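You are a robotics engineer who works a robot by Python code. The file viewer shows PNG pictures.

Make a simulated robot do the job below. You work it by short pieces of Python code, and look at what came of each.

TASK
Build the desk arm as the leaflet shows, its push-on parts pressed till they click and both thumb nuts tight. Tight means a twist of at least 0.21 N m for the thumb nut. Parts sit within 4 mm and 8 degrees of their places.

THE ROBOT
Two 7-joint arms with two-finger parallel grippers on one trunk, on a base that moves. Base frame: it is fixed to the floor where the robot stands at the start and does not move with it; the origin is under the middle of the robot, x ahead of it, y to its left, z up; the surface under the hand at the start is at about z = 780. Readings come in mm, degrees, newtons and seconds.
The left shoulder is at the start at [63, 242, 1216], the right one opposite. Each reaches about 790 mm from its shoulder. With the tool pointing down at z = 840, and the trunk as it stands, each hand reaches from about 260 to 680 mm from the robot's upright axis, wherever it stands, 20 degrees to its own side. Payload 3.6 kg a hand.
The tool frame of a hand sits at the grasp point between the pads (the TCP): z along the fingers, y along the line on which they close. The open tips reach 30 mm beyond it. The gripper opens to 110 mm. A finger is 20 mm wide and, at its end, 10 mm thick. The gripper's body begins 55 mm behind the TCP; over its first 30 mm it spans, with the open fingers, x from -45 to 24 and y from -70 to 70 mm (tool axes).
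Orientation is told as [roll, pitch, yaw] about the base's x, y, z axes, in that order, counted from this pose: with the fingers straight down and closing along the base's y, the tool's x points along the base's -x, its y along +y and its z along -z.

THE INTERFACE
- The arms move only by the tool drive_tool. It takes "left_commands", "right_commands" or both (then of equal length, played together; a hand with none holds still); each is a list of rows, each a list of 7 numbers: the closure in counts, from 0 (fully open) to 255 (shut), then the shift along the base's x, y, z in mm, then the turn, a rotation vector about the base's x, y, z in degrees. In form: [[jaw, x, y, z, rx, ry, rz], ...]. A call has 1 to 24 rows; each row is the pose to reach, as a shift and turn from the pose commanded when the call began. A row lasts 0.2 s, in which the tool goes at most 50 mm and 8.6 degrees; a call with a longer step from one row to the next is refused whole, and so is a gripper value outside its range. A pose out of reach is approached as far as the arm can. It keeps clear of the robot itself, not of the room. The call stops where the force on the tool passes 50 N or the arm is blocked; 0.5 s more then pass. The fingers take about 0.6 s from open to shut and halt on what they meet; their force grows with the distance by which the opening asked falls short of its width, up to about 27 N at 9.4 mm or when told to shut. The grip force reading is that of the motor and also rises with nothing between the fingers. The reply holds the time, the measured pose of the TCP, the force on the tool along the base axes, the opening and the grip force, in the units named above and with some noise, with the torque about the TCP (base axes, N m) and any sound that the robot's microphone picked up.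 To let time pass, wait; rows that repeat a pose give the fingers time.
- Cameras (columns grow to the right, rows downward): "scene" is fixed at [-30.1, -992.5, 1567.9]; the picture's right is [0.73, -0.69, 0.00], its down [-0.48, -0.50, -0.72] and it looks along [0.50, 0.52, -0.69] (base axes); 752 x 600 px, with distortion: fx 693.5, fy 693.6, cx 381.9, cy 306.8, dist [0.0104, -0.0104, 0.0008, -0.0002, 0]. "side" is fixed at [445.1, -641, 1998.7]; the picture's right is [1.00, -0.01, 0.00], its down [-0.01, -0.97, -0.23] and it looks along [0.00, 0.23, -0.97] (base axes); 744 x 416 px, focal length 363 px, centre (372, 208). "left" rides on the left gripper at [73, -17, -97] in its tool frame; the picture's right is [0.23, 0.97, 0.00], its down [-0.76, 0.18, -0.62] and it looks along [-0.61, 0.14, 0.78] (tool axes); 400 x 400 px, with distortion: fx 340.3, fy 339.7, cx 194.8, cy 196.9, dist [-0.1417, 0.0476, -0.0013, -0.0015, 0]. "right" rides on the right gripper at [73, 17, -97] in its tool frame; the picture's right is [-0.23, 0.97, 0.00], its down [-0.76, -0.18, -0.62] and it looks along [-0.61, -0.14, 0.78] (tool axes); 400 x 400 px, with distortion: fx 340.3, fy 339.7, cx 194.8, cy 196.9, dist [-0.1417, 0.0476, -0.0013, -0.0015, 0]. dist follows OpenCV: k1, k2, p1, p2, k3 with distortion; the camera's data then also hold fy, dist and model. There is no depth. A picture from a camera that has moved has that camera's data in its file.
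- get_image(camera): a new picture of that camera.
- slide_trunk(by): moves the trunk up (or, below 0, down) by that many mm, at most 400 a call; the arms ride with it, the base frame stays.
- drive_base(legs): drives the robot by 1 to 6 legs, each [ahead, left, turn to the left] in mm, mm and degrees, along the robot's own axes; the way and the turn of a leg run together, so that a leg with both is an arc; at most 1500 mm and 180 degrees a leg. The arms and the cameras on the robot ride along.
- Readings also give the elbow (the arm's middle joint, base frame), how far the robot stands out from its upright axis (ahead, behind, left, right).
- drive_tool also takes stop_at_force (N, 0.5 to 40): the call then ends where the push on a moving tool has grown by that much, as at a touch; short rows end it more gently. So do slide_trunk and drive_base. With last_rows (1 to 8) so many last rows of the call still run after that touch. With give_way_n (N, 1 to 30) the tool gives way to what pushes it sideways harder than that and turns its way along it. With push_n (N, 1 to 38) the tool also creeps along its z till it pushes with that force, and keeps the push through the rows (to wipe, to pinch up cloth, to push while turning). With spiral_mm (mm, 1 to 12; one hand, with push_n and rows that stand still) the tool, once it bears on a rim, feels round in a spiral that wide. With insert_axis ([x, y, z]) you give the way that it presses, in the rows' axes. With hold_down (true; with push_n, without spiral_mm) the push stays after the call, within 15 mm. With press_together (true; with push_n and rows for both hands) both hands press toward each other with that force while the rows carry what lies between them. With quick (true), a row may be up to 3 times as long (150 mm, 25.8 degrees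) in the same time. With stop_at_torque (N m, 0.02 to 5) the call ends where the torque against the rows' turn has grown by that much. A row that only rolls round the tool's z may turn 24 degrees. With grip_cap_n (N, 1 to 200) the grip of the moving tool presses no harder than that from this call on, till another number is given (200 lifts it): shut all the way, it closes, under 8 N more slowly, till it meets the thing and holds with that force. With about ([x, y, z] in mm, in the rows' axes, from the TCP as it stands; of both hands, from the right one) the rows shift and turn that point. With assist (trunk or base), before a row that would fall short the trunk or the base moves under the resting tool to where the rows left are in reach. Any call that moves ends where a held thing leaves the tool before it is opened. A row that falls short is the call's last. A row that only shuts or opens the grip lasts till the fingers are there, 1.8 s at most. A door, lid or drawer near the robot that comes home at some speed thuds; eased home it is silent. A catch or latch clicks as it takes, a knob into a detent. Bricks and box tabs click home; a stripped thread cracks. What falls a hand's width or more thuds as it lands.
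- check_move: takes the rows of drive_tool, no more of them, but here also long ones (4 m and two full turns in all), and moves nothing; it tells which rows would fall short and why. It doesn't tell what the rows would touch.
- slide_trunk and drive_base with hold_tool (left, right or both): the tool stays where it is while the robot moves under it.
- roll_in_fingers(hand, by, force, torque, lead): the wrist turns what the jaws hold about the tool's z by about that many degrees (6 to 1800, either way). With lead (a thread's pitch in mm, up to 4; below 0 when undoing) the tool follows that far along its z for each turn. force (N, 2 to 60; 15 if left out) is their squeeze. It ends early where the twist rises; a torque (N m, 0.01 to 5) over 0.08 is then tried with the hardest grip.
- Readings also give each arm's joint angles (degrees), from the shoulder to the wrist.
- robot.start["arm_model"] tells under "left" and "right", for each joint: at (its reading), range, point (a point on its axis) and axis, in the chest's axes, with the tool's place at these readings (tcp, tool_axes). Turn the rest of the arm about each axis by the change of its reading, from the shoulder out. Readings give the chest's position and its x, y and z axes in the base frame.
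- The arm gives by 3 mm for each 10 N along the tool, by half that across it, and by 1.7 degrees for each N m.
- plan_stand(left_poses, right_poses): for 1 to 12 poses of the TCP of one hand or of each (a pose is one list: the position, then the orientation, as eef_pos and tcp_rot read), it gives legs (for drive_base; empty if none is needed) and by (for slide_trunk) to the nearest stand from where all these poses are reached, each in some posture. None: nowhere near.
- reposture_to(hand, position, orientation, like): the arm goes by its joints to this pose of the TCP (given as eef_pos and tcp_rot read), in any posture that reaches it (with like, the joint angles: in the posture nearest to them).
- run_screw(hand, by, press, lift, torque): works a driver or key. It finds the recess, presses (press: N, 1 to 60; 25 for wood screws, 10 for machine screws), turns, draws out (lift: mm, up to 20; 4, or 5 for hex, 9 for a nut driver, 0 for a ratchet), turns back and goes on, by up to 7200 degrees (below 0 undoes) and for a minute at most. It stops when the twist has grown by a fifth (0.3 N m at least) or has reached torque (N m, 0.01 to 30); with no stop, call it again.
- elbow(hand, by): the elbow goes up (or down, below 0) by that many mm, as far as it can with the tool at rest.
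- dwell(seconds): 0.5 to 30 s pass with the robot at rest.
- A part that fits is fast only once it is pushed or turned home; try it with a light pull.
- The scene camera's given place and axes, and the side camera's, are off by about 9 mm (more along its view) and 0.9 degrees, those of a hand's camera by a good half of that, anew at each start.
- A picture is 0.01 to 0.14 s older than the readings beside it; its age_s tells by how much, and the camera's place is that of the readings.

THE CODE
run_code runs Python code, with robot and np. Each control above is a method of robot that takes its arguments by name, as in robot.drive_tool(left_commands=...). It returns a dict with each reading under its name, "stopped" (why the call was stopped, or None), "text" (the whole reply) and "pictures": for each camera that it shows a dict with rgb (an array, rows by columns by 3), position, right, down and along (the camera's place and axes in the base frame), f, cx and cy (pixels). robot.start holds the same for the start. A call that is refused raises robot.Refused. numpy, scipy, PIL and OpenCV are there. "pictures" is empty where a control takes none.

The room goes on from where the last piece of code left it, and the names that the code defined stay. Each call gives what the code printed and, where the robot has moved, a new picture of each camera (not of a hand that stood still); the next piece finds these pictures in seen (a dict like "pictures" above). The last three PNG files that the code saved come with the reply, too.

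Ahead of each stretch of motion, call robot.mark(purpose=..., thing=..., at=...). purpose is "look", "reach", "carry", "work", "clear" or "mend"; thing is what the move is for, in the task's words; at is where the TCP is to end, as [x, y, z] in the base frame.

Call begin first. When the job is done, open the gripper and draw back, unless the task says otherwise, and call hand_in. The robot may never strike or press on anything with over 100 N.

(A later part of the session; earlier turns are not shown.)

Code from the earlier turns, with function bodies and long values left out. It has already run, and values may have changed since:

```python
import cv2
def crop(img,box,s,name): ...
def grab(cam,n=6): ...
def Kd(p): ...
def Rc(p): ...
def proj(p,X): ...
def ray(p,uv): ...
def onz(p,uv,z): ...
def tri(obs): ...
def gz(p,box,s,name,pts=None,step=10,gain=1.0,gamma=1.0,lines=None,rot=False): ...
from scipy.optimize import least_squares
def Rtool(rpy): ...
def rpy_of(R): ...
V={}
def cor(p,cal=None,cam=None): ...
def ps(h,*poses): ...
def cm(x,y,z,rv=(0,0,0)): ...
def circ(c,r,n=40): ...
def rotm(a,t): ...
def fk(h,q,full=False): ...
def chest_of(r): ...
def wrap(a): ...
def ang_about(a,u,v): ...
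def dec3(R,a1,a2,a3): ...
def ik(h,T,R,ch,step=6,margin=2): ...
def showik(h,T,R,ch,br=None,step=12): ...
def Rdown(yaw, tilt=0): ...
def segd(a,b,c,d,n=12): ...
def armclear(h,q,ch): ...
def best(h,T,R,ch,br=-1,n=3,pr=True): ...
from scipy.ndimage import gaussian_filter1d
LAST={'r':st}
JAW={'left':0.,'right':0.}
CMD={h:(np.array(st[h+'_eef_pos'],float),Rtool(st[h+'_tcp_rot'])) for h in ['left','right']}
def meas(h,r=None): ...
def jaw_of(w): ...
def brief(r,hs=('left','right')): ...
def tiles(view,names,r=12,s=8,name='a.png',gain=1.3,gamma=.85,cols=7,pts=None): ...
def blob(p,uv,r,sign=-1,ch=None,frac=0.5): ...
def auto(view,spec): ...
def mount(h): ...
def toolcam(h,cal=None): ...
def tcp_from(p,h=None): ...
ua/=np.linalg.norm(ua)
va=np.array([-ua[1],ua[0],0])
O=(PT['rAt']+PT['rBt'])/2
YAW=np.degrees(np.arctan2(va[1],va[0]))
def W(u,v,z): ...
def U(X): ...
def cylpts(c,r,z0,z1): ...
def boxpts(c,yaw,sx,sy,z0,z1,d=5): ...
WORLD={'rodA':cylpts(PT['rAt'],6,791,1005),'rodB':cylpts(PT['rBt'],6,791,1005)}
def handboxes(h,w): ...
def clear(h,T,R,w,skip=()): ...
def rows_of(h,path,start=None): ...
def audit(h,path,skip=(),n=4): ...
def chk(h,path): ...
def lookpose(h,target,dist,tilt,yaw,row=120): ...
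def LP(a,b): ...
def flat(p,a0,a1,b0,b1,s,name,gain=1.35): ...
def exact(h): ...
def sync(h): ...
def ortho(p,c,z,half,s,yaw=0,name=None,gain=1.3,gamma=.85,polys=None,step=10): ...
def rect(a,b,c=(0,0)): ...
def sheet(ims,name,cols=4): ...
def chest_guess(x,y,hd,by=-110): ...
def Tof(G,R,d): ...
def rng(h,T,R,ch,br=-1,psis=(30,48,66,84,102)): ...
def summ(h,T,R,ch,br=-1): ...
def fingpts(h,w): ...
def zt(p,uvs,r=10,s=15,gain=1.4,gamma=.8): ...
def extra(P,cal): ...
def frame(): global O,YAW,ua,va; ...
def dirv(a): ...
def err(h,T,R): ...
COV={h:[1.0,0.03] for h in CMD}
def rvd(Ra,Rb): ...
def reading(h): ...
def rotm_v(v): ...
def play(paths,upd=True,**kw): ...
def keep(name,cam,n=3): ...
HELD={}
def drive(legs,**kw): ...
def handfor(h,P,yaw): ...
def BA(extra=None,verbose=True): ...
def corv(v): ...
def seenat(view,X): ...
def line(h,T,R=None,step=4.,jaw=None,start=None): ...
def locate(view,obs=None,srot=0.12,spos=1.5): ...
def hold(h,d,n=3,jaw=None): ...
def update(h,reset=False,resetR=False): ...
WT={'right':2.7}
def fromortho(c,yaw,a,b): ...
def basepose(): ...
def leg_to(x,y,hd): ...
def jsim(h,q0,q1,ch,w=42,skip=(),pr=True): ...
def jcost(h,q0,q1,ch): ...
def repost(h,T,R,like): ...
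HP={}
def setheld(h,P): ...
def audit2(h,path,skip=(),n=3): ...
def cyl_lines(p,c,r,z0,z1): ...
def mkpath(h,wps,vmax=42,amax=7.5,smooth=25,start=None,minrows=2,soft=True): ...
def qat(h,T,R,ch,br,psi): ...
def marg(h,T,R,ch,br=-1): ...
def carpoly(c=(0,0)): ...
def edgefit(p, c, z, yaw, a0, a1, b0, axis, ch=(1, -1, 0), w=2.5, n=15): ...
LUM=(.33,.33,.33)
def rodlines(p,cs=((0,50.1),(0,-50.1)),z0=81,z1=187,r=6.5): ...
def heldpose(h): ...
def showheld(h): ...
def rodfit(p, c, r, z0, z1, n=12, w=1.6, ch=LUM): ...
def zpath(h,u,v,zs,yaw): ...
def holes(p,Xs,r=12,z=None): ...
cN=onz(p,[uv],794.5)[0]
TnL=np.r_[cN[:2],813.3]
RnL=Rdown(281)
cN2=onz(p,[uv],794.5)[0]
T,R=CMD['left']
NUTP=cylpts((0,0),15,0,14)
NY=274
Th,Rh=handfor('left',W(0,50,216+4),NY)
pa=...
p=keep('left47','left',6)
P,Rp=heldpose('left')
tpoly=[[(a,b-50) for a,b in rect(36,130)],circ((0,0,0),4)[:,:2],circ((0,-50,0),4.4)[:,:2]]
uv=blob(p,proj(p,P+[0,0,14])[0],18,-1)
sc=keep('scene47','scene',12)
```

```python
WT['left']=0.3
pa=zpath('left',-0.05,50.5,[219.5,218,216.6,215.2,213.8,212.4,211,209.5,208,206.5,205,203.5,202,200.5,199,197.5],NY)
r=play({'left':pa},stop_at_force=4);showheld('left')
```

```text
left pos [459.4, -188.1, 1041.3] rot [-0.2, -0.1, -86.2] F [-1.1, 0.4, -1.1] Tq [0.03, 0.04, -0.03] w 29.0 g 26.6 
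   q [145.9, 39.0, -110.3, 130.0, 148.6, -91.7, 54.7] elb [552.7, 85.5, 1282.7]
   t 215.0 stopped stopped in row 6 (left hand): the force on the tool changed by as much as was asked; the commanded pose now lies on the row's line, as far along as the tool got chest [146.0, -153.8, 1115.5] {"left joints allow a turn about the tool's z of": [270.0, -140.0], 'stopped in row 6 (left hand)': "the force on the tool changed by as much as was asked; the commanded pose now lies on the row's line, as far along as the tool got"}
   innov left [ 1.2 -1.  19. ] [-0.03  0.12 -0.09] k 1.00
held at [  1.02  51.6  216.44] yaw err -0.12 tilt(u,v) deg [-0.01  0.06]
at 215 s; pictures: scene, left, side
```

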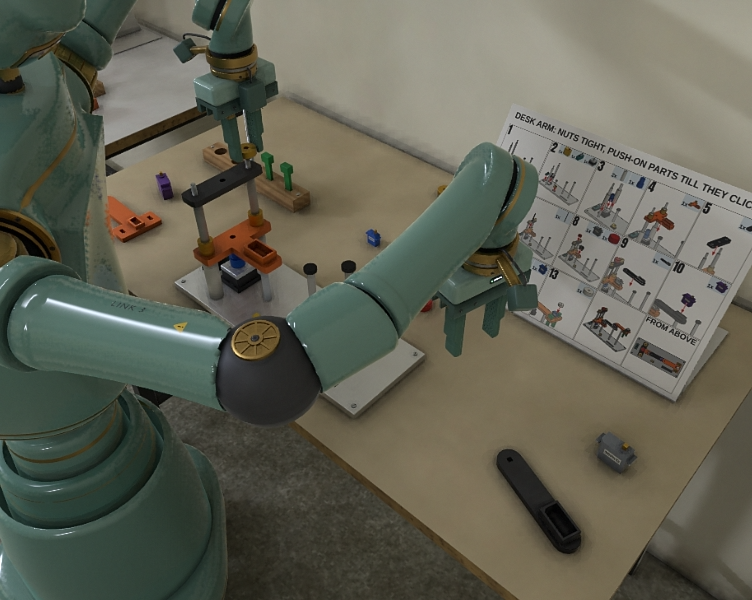

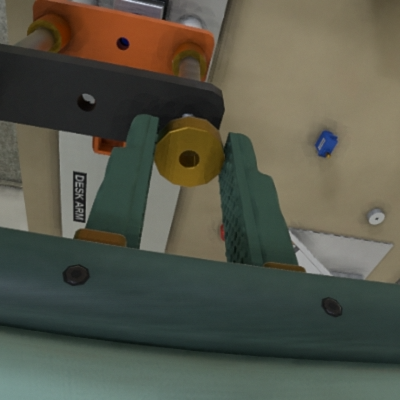

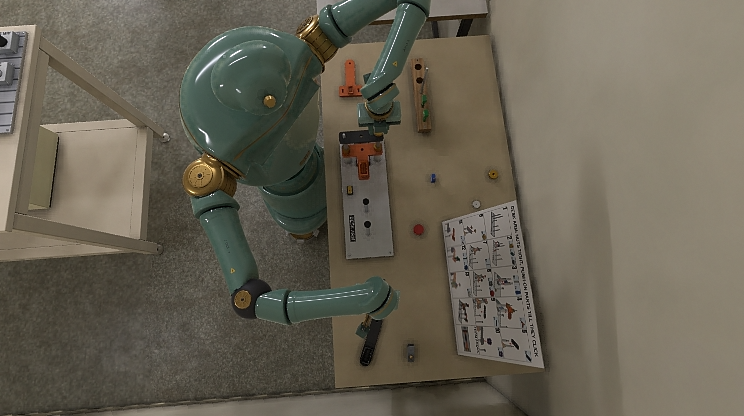

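```python
def nutview(nm,v=50):
    p=keep(nm,'left',6);P,Rp=heldpose('left')
    o,nn=rodfit(p,W(0,v,0),6.9,791.6+125,791.6+148,5);print('rod',o[:,1:].round(2).T,(nn@ua).round(2),(nn@va).round(2))
    print('plate edge',edgefit(p,O,791.6+198.3,YAW,-35,-20,18,1,LUM,w=2.5),'end',edgefit(p,O,791.6+198.3,YAW,-8,0,66,0,LUM,w=2.5))
    uv=blob(p,proj(p,P+[0,0,14])[0],18,-1);print('nut',U(onz(p,[uv],P[2]+14.1)))
    return p
p=nutview('left48')
ortho(p,W(0,50,0),791.6+198.3,60,8,YAW,'a.png',polys=tpoly,gain=1.8)
print(exact('left')[0],meas('left')[0])
```

```text
rod [[ 0.37  0.37  0.37  0.8  -0.17]
 [ 7.08  7.01  7.01  6.85  5.64]] -0.17 0.99
plate edge (18.68, -0.25, 0.04) end (66.52, -0.09, 0.02)
nut [[  1.27  51.64 230.54]]
[ 460.45 -186.84 1040.27] [ 459.4 -188.1 1041.3]
at 215 s; pictures: a.png
```

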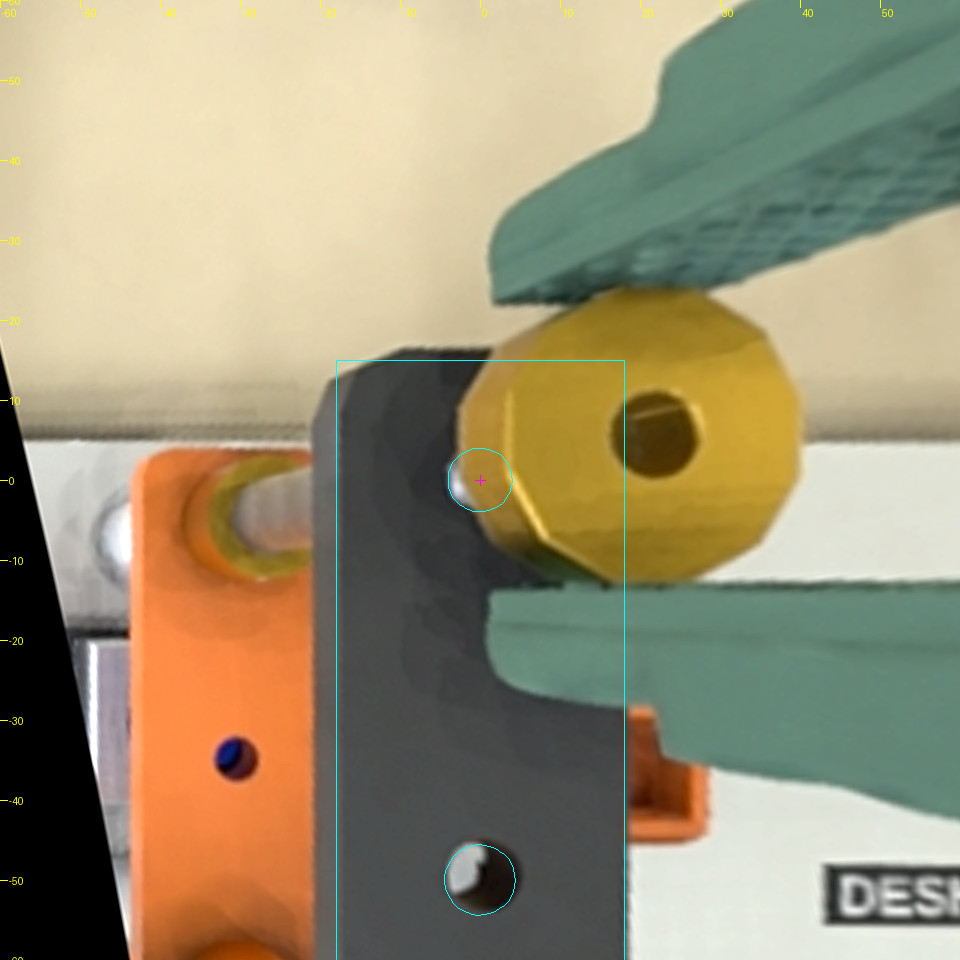

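```python
P,Rp=heldpose('left');u0,v0,z0=U(P)
pa=zpath('left',u0-0.55,v0-1.15,[z0+.1,z0-.6,z0-1.8,z0-3,z0-4.4,z0-6,z0-7.5,z0-9,z0-11,z0-13,z0-15,z0-17,z0-19],NY)
r=play({'left':pa},stop_at_force=4);showheld('left');p=nutview('left49')
```

```text
left pos [458.6, -186.6, 1028.6] rot [0.0, 0.0, -86.2] F [2.1, 1.2, -0.1] Tq [0.07, -0.03, -0.01] w 29.0 g 26.9 
   q [144.4, 38.8, -110.8, 131.3, 145.7, -90.2, 55.6] elb [553.8, 80.8, 1273.0]
   t 217.8 stopped stopped in row 12 (left hand): the force on the tool changed by as much as was asked; the commanded pose now lies on the row's line, as far along as the tool got chest [146.4, -153.6, 1115.4] {"left joints allow a turn about the tool's z of": [270.0, -140.0], 'stopped in row 12 (left hand)': "the force on the tool changed by as much as was asked; the commanded pose now lies on the row's line, as far along as the tool got"}
   innov left [-0.3  0.9  6.4] [ 0.07 -0.04 -0.13] k 1.00
held at [ -0.45  50.26 203.88] yaw err -0.14 tilt(u,v) deg [ 0.03 -0.02]
rod [[ 0.01  0.22  0.21  0.82 -0.17]
 [ 7.08  7.2   7.19  7.37  7.97]] -0.19 0.98
plate edge (18.11, -0.31, 0.04) end (66.59, 12.2, 0.45)
nut [[  1.03  50.47 217.98]]
at 218 s; pictures: scene, left, side
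```

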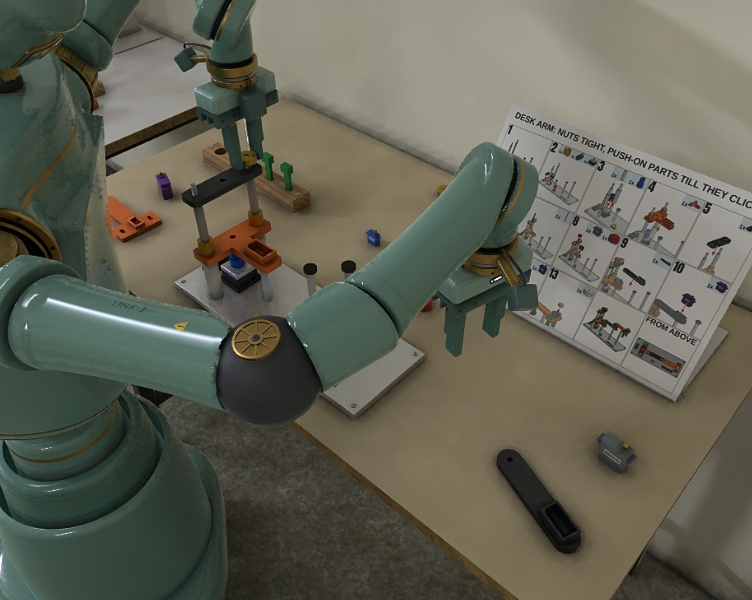

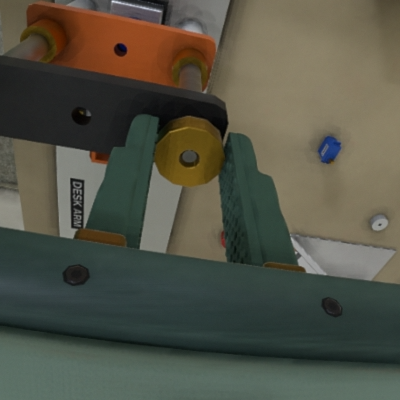

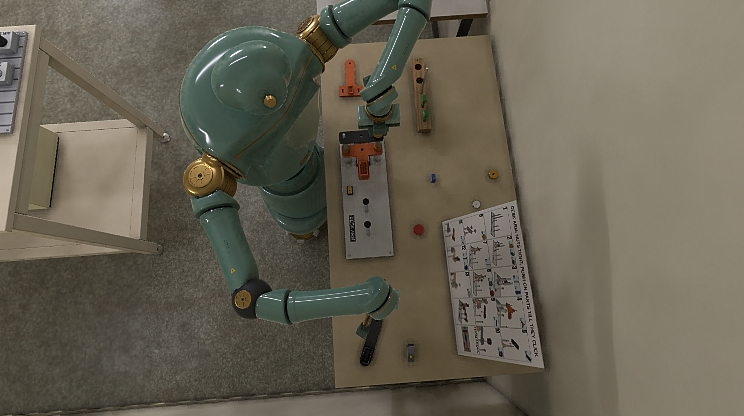

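```python
robot.mark(purpose='work',thing='thumb nut',at=[float(x) for x in (CMD['left'][0]-[0,0,5.5]).round()])
r=robot.roll_in_fingers(hand='left',by=1800,force=15,torque=0.30,lead=1.25);LAST['r']=r
print(r['text'])
```

```text
time_s: 277.6
left_eef_pos: [458.0, -187.2, 1029.3]
left_tcp_rot: [0.0, -0.3, 23.0]
left_contact_force: [0.9, -0.6, 0.1]
left_mean force: [0.11, -0.26, -0.22]
left_ft_torque: [0.04, -0.01, 0.02]
left_width: 45.2
left_grasp_force: 0.1
left_joint angles: [102.1, 37.5, -65.2, 131.2, 159.8, -139.7, -154.6]
left_elbow: [602.5, 43.3, 1118.1]
right_eef_pos: [448.9, -650.3, 984.6]
right_tcp_rot: [0.0, -0.5, 80.0]
right_contact_force: [-0.2, 0.6, 0.6]
right_mean force: [-0.04, 0.17, -0.09]
right_ft_torque: [0.05, -0.04, -0.02]
right_width: 46.9
right_grasp_force: 0.0
right_joint angles: [105.5, 38.2, -82.5, 76.6, 133.3, -123.5, -30.9]
right_elbow: [161.5, -653.5, 1128.8]
trunk travel left (down, up): [-228.0, 535.0]
robot x, y, heading: [78.5, -111.1, -32.4]
stands out: [663.0, 317.0, 482.0, 482.0]
chest position: [146.1, -153.9, 1115.5]
chest axes: [[0.824, -0.5222, -0.2199], [0.5353, 0.8446, 0.0], [0.1857, -0.1178, 0.9755]]
fingers rolled: 1150.0
strokes: 7
at 278 s; pictures: scene, left, side
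```

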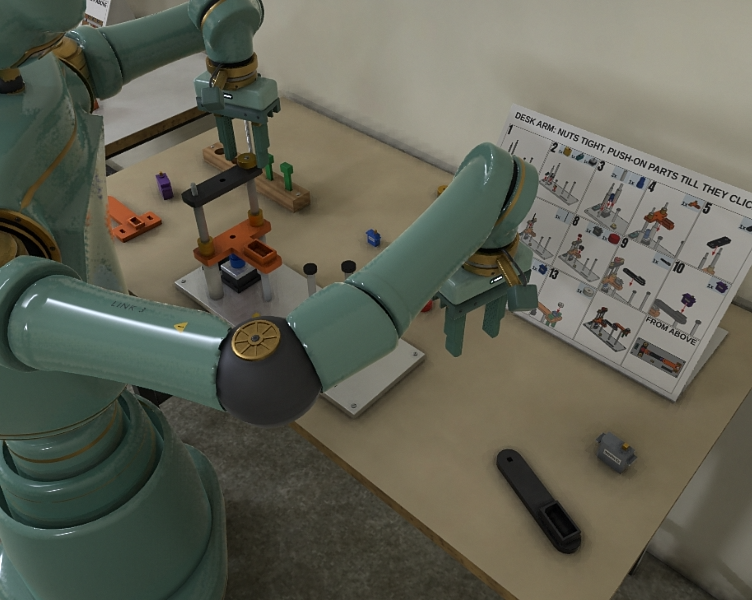

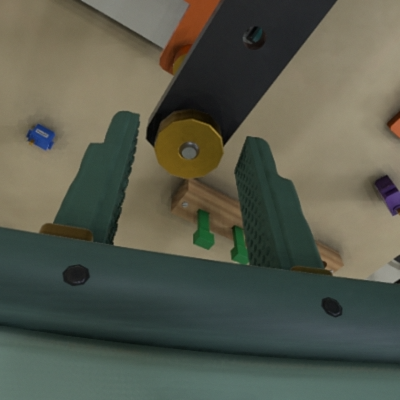

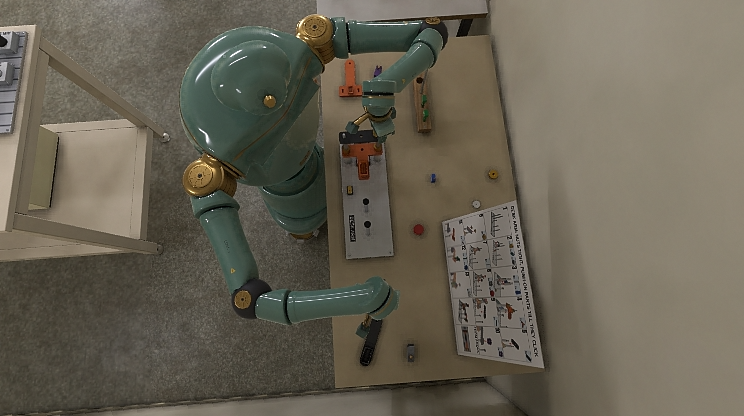

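```python
CMD['left']=reading('left');JAW['left']=jaw_of(45.2);COV['left']=[.8,.02];HP.pop('left',None);WT['left']=0
p=keep('left50','left',8);sc=keep('scene50','scene',12);T,R=CMD['left'];print(U(T),rpy_of(R))
c0=W(0.1,50.3,0)
a=gz(p,(140,95,240,195),8,None,gain=1.6,lines=[proj(p,circ(c0+[0,0,z],15)) for z in(198.3,212.4)]+[proj(p,circ(c0+[0,0,216],3))])
b=gz(sc,(225,135,275,185),16,None,gain=1.6,gamma=.8,lines=[proj(sc,circ(c0+[0,0,z],15)) for z in(198.3,212.4)])
sheet([a,b],'a.png',2)
```

```text
[ -0.31  50.45 236.97] [-0.01 -0.31 23.09]
at 278 s; pictures: a.png
```

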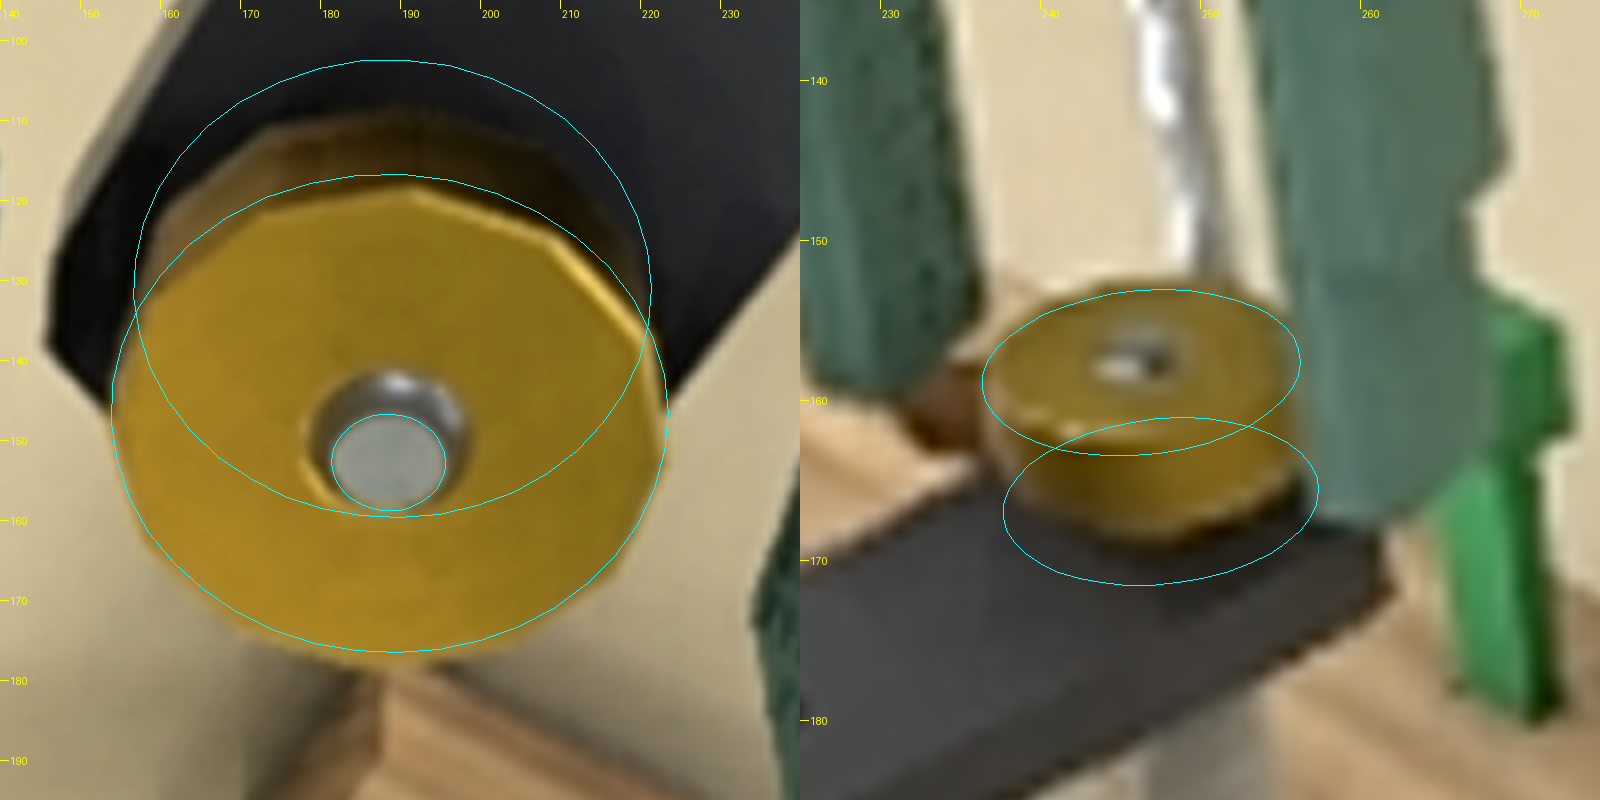

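```python
r=play({'left':line('left',T+[0,0,-4]+0.3*ua,step=2.5)})
r=robot.roll_in_fingers(hand='left',by=900,force=15,torque=0.30,lead=1.25);LAST['r']=r
print(r['text'][:330]);print(r['text'][-330:])
```

```text
left pos [458.7, -187.7, 1024.7] rot [0.0, -0.4, 23.2] F [-0.4, -0.2, 0.0] Tq [0.03, 0.0, 0.0] w 45.2 g 0.0 
   q [101.4, 37.4, -65.3, 131.7, 159.1, -139.5, -154.4] elb [604.1, 41.4, 1117.0]
   t 278.5 stopped None chest [146.1, -153.8, 1115.5] {"left joints allow a turn about the tool's z of": [20.0, -360.0]}
   innov left [-0.4  0.6  0.8] [ 0.05 -0.04  0.12] k 0.67
time_s: 338.9
left_eef_pos: [459.4, -187.2, 1026.2]
left_tcp_rot: [-0.5, -0.5, 22.9]
left_contact_force: [0.1, -0.8, -0.1]
left_mean force: [0.2, -0.18, 0.36]
left_ft_torque: [0.0, 0.0, -0.02]
left_width: 43.3
left_grasp_force: 0.1
left_joint angles: [103.8, 38.3, -67.3, 131.6, 157.1, -136.1, -157.9]
left_elbow: [602.6, 48.3, 11
right_elbow: [162.1, -652.1, 1126.2]
trunk travel left (down, up): [-228.0, 535.0]
robot x, y, heading: [78.5, -111.1, -32.4]
stands out: [663.0, 317.0, 485.0, 482.0]
chest position: [145.9, -153.8, 1115.8]
chest axes: [[0.8241, -0.5223, -0.2195], [0.5353, 0.8446, 0.0], [0.1854, -0.1175, 0.9756]]
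fingers rolled: 900.0
strokes: 6
at 339 s; pictures: scene, side
```

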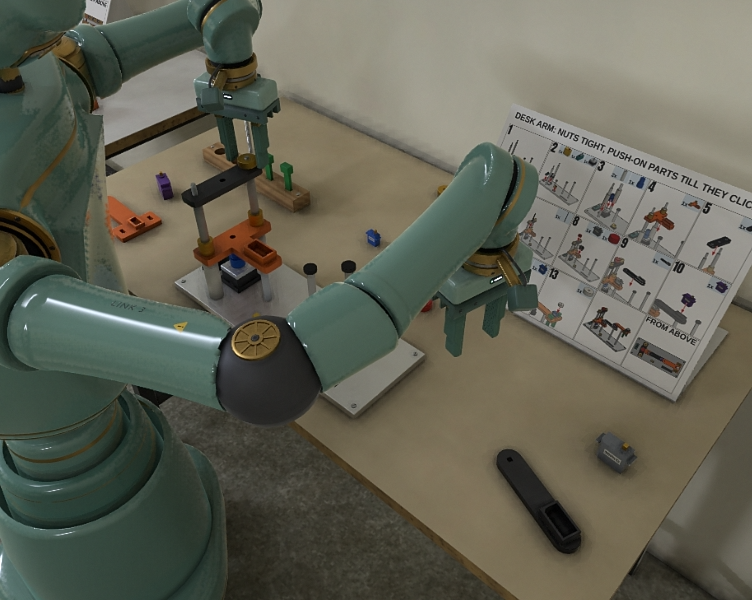

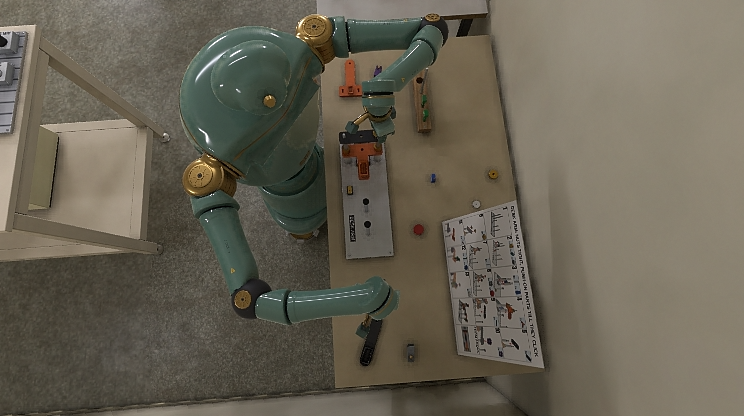

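```python
print(r['stopped'],[k for k in r if k not in('pictures','text')])
CMD['left']=reading('left');JAW['left']=jaw_of(43.3);COV['left']=[.8,.02]
p=keep('left51','left',8);sc=keep('scene51','scene',12);T,R=CMD['left'];print(U(T),rpy_of(R))
def nutpic(p,sc,c0=W(0.1,50.3,0),box=(225,135,275,185)):
    a=gz(p,(140,95,240,195),8,None,gain=1.6,lines=[proj(p,circ(c0+[0,0,z],15)) for z in(198.3,212.4)]+[proj(p,circ(c0+[0,0,216],3))])
    b=gz(sc,box,16,None,gain=1.6,gamma=.8,lines=[proj(sc,circ(c0+[0,0,z],15)) for z in(198.3,212.4)])
    sheet([a,b],'a.png',2)
nutpic(p,sc)
```

```text
None ['stopped', 'time_s', 'left_eef_pos', 'left_tcp_rot', 'left_contact_force', 'left_mean force', 'left_ft_torque', 'left_width', 'left_grasp_force', 'left_joint angles', 'left_elbow', 'right_eef_pos', 'right_tcp_rot', 'right_contact_force', 'right_mean force', 'right_ft_torque', 'right_width', 'right_grasp_force', 'right_joint angles', 'right_elbow', 'trunk travel left (down, up)', 'robot x, y, heading', 'stands out', 'chest position', 'chest axes', 'fingers rolled', 'strokes']
[ -0.02  50.94 235.01] [-0.48 -0.49 22.98]
at 339 s; pictures: a.png
```

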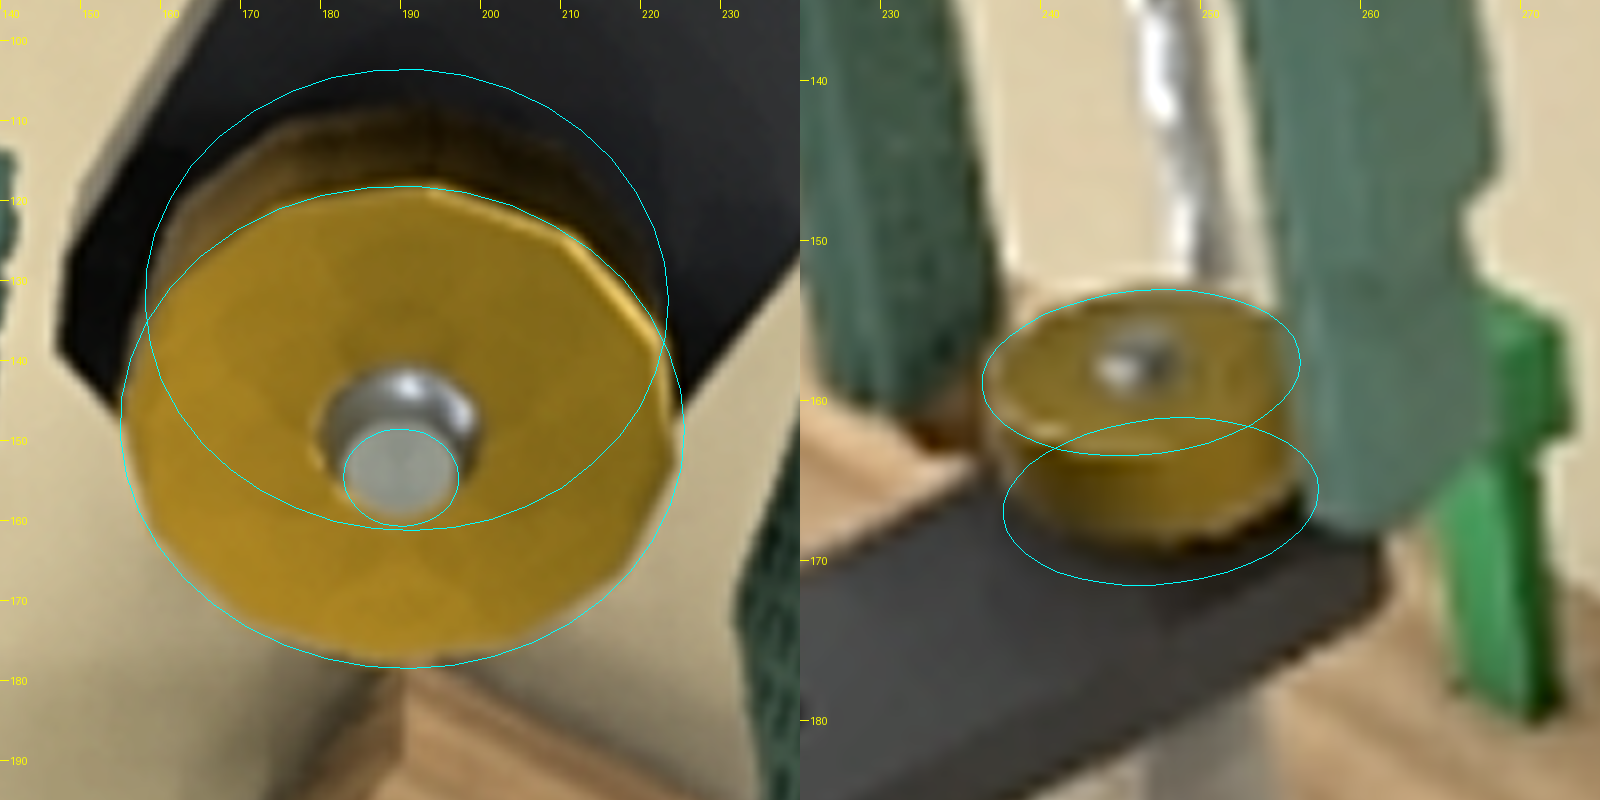

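```python
ims=[]
for nm in('left49','left50','left51'):
    p=cor(V[nm]);T,R=V[nm]['T'],V[nm]['R'];yw=np.degrees(np.arctan2(R[1,0],R[0,0]))+90
    uv=blob(p,proj(p,T+21*R[:,2])[0],10,1,(-1,0,1.5));tip=onz(p,[uv],791.6+216)[0];print(nm,U(tip).round(2),(R.T@(tip-T)).round(2))
    ims.append(ortho(p,tip,791.6+216,20,16,yw,polys=[circ((0,0,0),3)[:,:2],circ((0,0,0),15)[:,:2]],step=5,gain=1.5))
sheet(ims,'a.png',3)
```

```text
left49 [ -0.1   50.44 215.97] [-0.97  0.13 20.61]
left50 [  0.42  48.98 215.97] [ 1.74 -0.2  20.99]
left51 [  1.04  48.1  215.97] [ 3.2   0.08 19.01]
at 339 s; pictures: a.png
```

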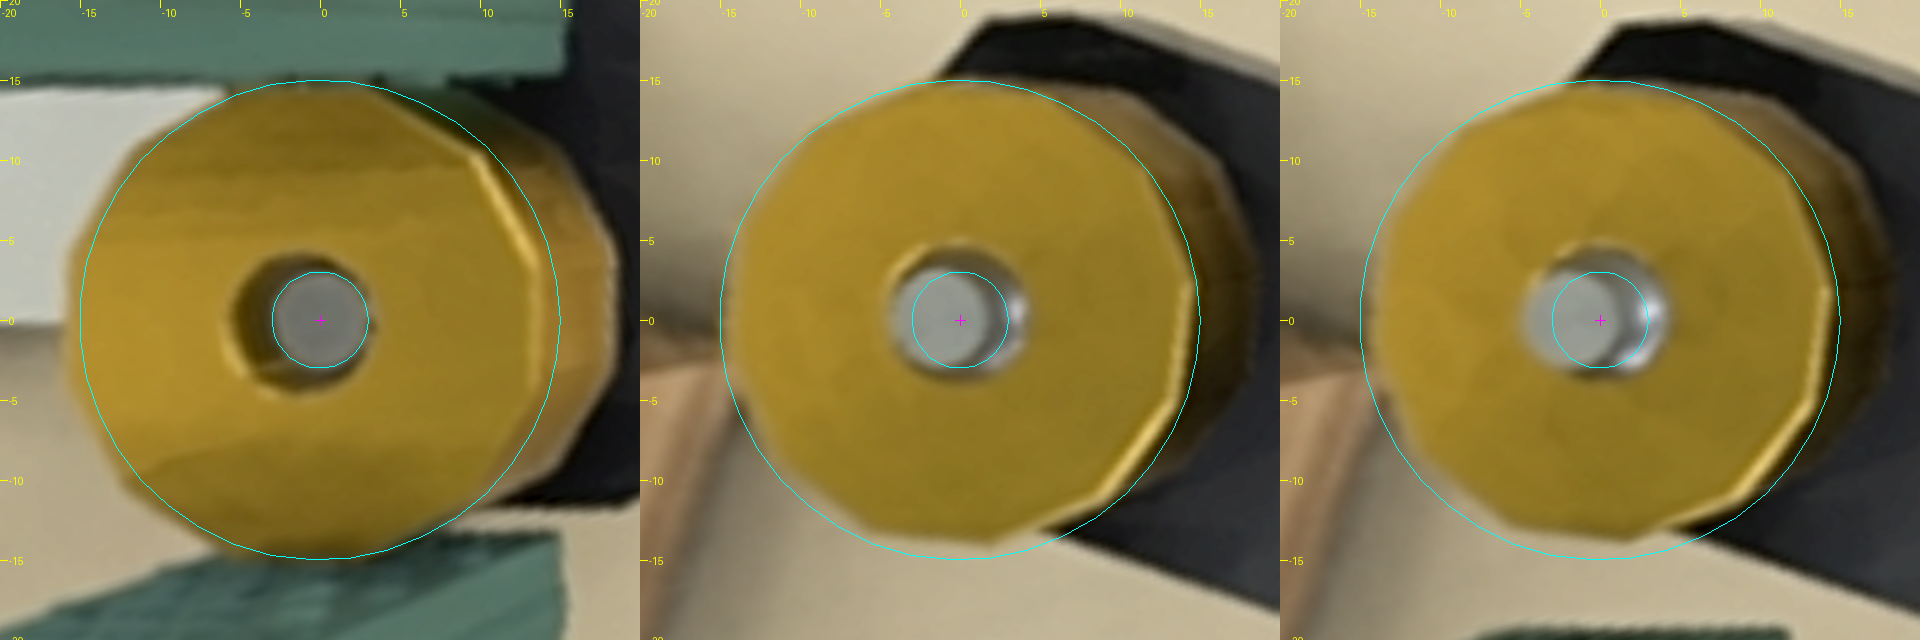

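```python
Tn=W(0.1,50.4,231.5);Rn=Rdown(105)
pa=mkpath('left',[(Tn,Rn,42)],amax=8.4);audit('left',pa,('stB','rodB'));chk('left',pa)
r=play({'left':pa});p=keep('left52','left',4)
ortho(p,Tn,791.6+212.5,24,14,15,'a.png',polys=[circ((0,0,0),15)[:,:2]],step=5,gain=1.5)
```

```text
left 14 rows; clearance [('top', (3.2, 'tip1', 11)), ('rodA', (58.4, 'fing1', 7)), ('stA', (59.9, 'fing1', 7)), ('carr', (87.8, 'tip1', 13))]
check: every row is in reach
left pos [459.2, -188.7, 1023.6] rot [-0.1, -0.4, 104.6] F [0.8, 0.0, 0.0] Tq [-0.01, 0.03, 0.01] w 42.4 g 0.1 
   q [119.9, 41.0, -85.6, 131.0, 148.3, -114.5, -94.0] elb [592.3, 64.3, 1188.1]
   t 341.9 stopped None chest [145.9, -153.8, 1115.8] {"left joints allow a turn about the tool's z of": [100.0, -310.0]}
   innov left [ 0.7 -0.7  1.3] [ 0.4  -0.02 -0.32] k 0.67
at 342 s; pictures: scene, left, side, a.png
```

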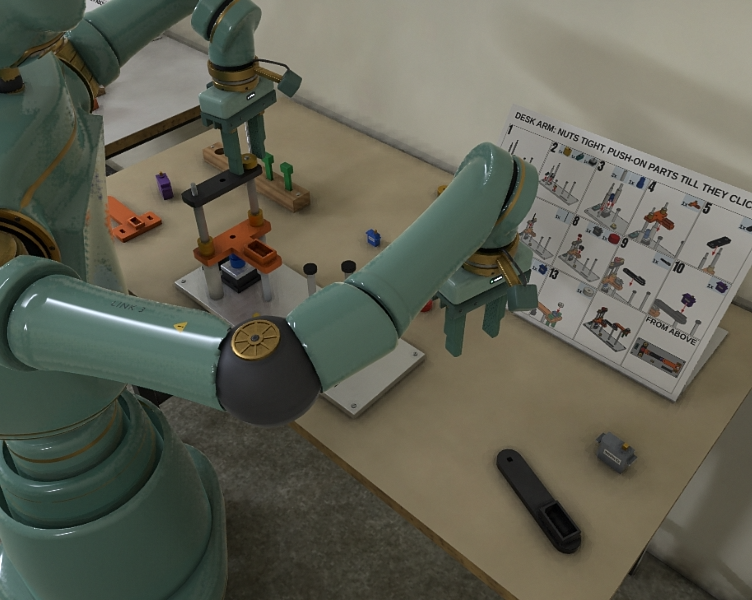

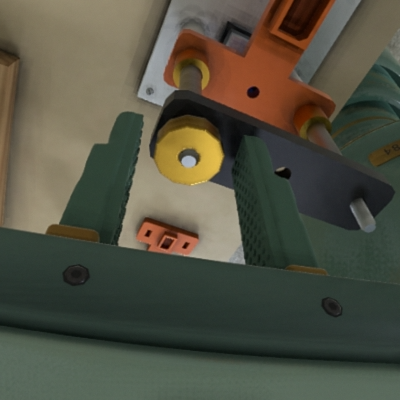

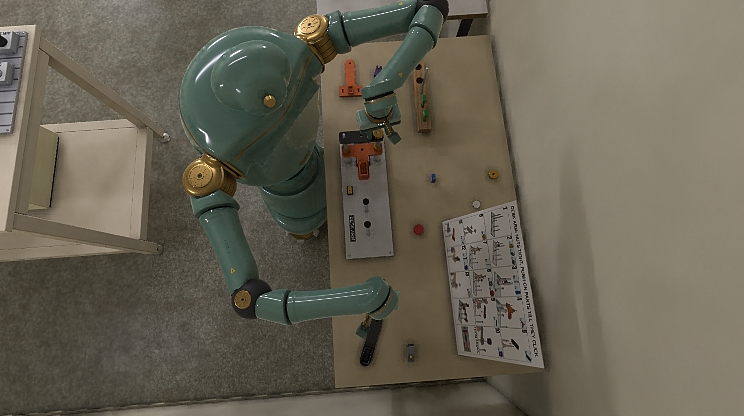

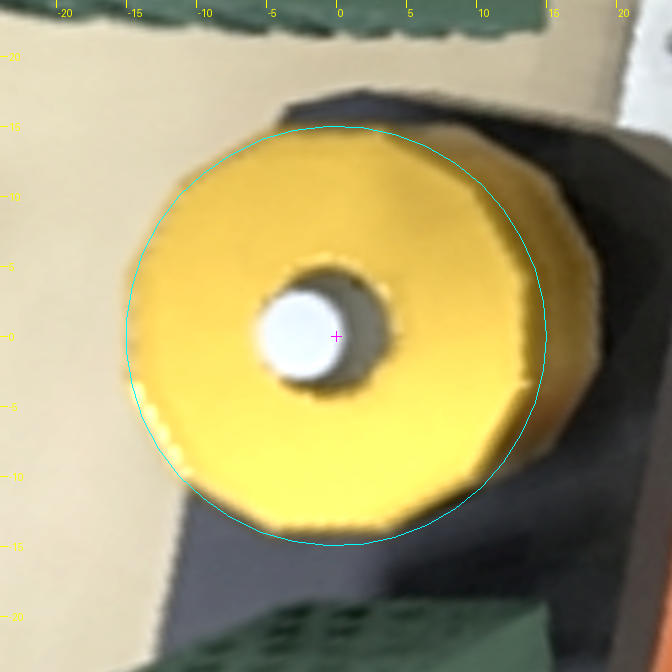

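```python
T,R=CMD['left'];T2=T-1.1*dirv(-75)+[0,0,-.6]
def twist(h,degs): 
    T,R=CMD[h];return [(T,rotm([0,0,1],-np.radians(d))@R,255) for d in degs]
r=play({'left':[(T2,R,255)]*2},upd=False,grip_cap_n=200)
r=play({'left':twist('left',np.arange(1,21)*0.35)},upd=False,stop_at_torque=0.27)
```

```text
left pos [459.3, -188.5, 1023.4] rot [-0.3, -0.4, 104.8] F [0.4, -0.6, 2.2] Tq [0.02, -0.01, -0.04] w 27.9 g 26.9 
   q [119.9, 41.0, -85.6, 131.1, 148.2, -114.5, -93.9] elb [592.3, 64.3, 1188.1]
   t 342.6 stopped None chest [146.0, -153.8, 1115.9] {"left joints allow a turn about the tool's z of": [100.0, -310.0]}
left pos [459.0, -187.2, 1024.2] rot [0.1, 0.0, 98.4] F [-0.6, -4.1, 1.3] Tq [-0.04, -0.02, 0.21] w 27.0 g 27.5 
   q [118.3, 41.6, -83.8, 131.6, 148.4, -115.7, -99.3] elb [598.3, 65.2, 1183.5]
   t 347.2 stopped None chest [145.6, -154.1, 1115.9] {"left joints allow a turn about the tool's z of": [100.0, -320.0]}
at 347 s; pictures: scene, left, side
```

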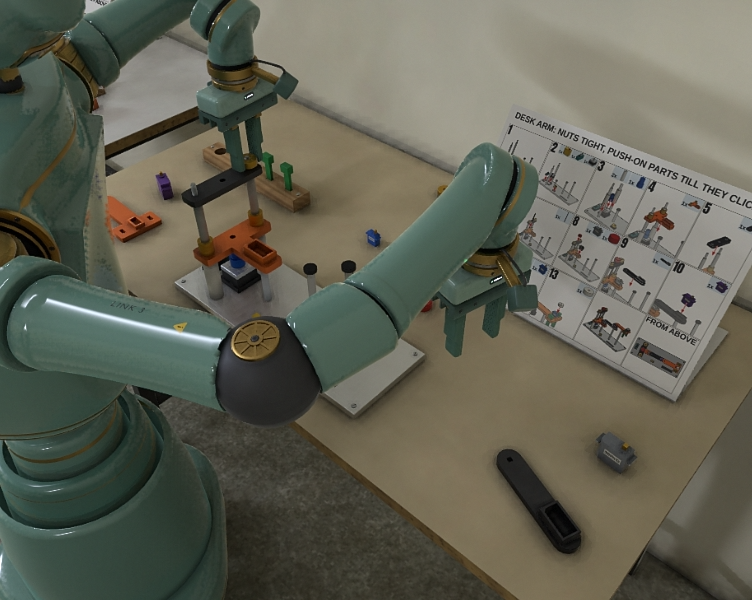

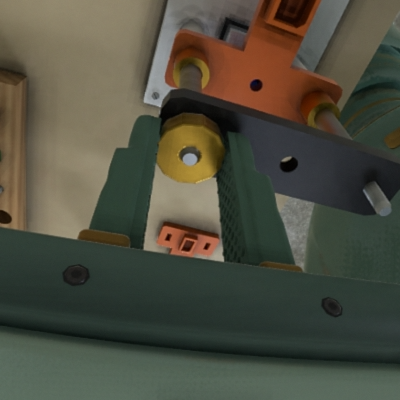

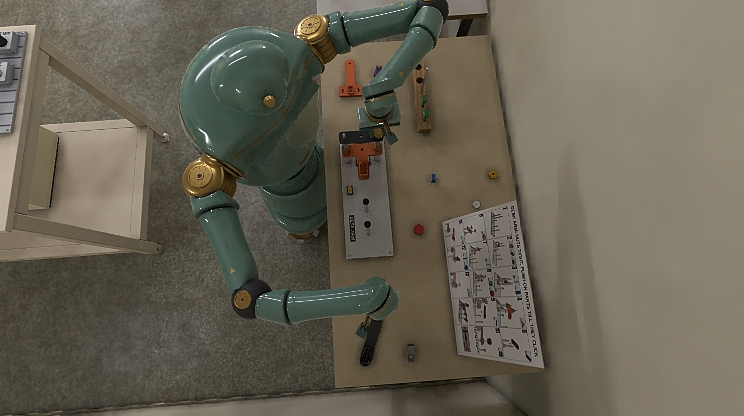

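```python
update('left');p=keep('left53','left',6)
def nutangle(p,c,z=791.6+212.5,yaw=15):
    g=cv2.GaussianBlur(p['rgb'].astype(np.float32),(0,0),.5);A=np.radians(np.arange(0,360,2.));rr=np.arange(12,16.5,.05);out=[]
    for a in A:
        X=np.array([fromortho(c,yaw,r_*np.cos(a),r_*np.sin(a)) for r_ in rr]);X[:,2]=z;uv=proj(p,X).astype(np.float32)
        pr=cv2.remap(g,uv[None,:,0],uv[None,:,1],cv2.INTER_CUBIC)[0];d=np.linalg.norm(np.gradient(gaussian_filter1d(pr,3,axis=0),axis=0),axis=1);out.append(rr[d.argmax()])
    out=np.array(out)
    def f(x):
        px,py=out*np.cos(A)-x[0],out*np.sin(A)-x[1];th=(np.arctan2(py,px)-np.radians(x[2])+np.pi/12)%(np.pi/6)-np.pi/12
        return np.hypot(px,py)*np.cos(th)-x[3]
    s=min((least_squares(f,[0,0,a,14.3],loss='cauchy',f_scale=.1) for a in range(0,30,5)),key=lambda s:s.cost)
    return s.x[:2].round(2),round((s.x[2]+15)%30-15,1),round(s.x[3],2)
for nm in('left50','left51','left52','left53'): print(nm,nutangle(cor(V[nm]),W(-0.2,50.5,0)))
sheet([ortho(cor(V[nm]),Tn,791.6+212.5,24,14,15,polys=[circ((0,0,0),15)[:,:2]],step=5,gain=1.3) for nm in('left52','left53')],'a.png',2)
```

```text
innov left [-0.1  0.5  0.7] [-0.28  0.14  0.68] k 0.62
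left50 (array([0.  , 0.49]), np.float64(0.8), np.float64(14.73))
left51 (array([ 0.47, -0.6 ]), np.float64(-0.6), np.float64(14.48))
left52 (array([-0.64,  0.35]), np.float64(0.0), np.float64(14.21))
left53 (array([-0.64, -0.3 ]), np.float64(0.5), np.float64(14.32))
at 347 s; pictures: a.png
```

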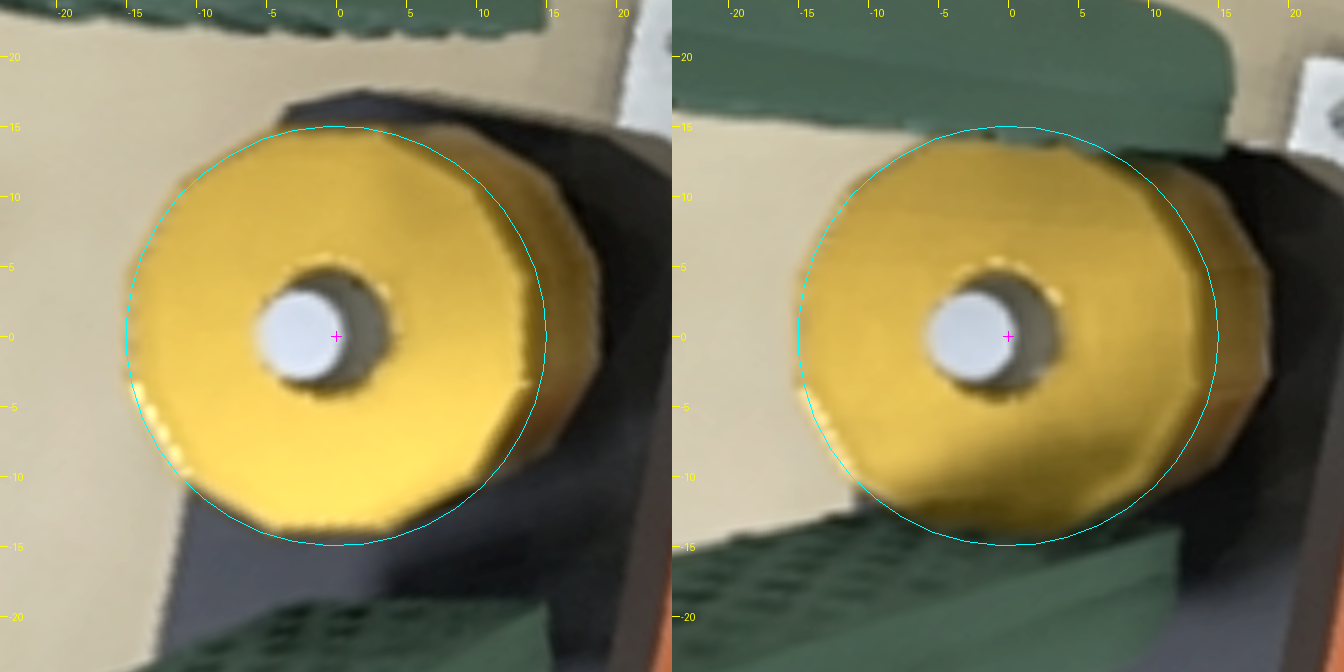

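```python
T,R=CMD['left'];CMD['left']=(T,R)
pa=[(t+np.array([0,-0.5,0.2])*min(1,(i+1)/3),R_,j) for i,(t,R_,j) in enumerate(twist('left',np.arange(1,15)*0.6))]
r=play({'left':pa},upd=False,stop_at_torque=0.09)
p=keep('left54','left',6);print(nutangle(p,W(-0.2,50.5,0)))
print([robot.get_image(camera='left').get('left_ft_torque') for i in range(6)])
```

```text
left pos [459.0, -187.2, 1024.1] rot [0.1, -0.1, 97.4] F [0.1, -0.7, 0.5] Tq [0.07, -0.12, -0.01] w 27.0 g 27.4 
   q [118.2, 41.4, -83.7, 131.5, 148.6, -116.0, -100.0] elb [597.7, 65.4, 1180.7]
   t 348.2 stopped stopped in row 3 (left hand): the torque grew by the amount asked; the commanded pose is now the measured one chest [146.0, -153.8, 1115.8] {"left joints allow a turn about the tool's z of": [90.0, -320.0], 'stopped in row 3 (left hand)': 'the torque grew by the amount asked; the commanded pose is now the measured one'}
   innov left [0.1 0.7 0. ] [0.02 0.07 7.72] k 1.00
(array([-0.84, -0.13]), np.float64(0.7), np.float64(14.33))
[None, None, None, None, None, None]
at 348 s; pictures: scene, side
```

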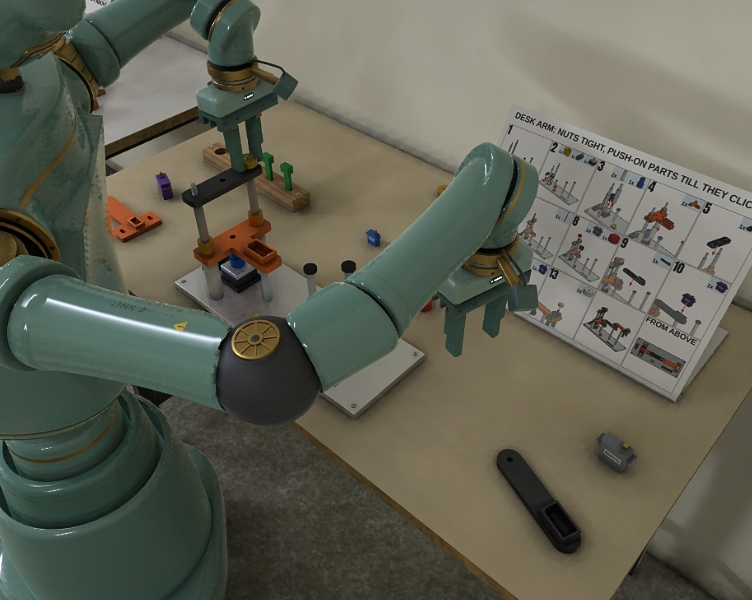

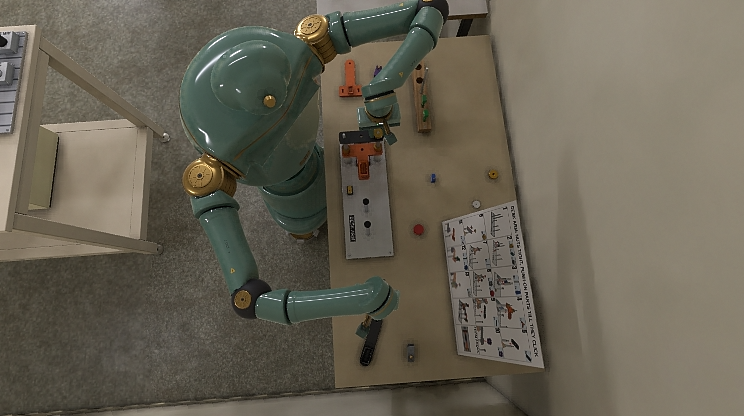

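```python
r=play({'left':twist('left',np.arange(1,21)*0.6)},upd=False,stop_at_torque=0.31)
p=keep('left55','left',6);print(nutangle(p,W(-0.2,50.5,0)));print(r['text'][-260:])
```

```text
left pos [459.0, -187.1, 1024.1] rot [0.1, -0.1, 96.8] F [1.3, -0.5, -0.9] Tq [0.01, -0.02, -0.08] w 27.0 g 26.9 
   q [118.1, 41.4, -83.5, 131.5, 148.6, -116.1, -100.6] elb [597.7, 65.4, 1180.7]
   t 349.3 stopped stopped in row 4 (left hand): the torque grew by the amount asked; the commanded pose is now the measured one chest [146.1, -153.9, 1115.8] {"left joints allow a turn about the tool's z of": [90.0, -320.0], 'stopped in row 4 (left hand)': 'the torque grew by the amount asked; the commanded pose is now the measured one'}
   innov left [-0.2 -0.2  0.1] [-0.05 -0.03 11.35] k 1.00
(array([-0.67, -0.35]), np.float64(-0.0), np.float64(14.36))
.0, 491.0, 482.0]
chest position: [146.1, -153.9, 1115.8]
chest axes: [[0.824, -0.5223, -0.2197], [0.5354, 0.8446, 0.0001], [0.1856, -0.1177, 0.9756]]
stopped in row 4 (left hand): the torque grew by the amount asked; the commanded pose is now the measured one
at 349 s; pictures: scene, side
```

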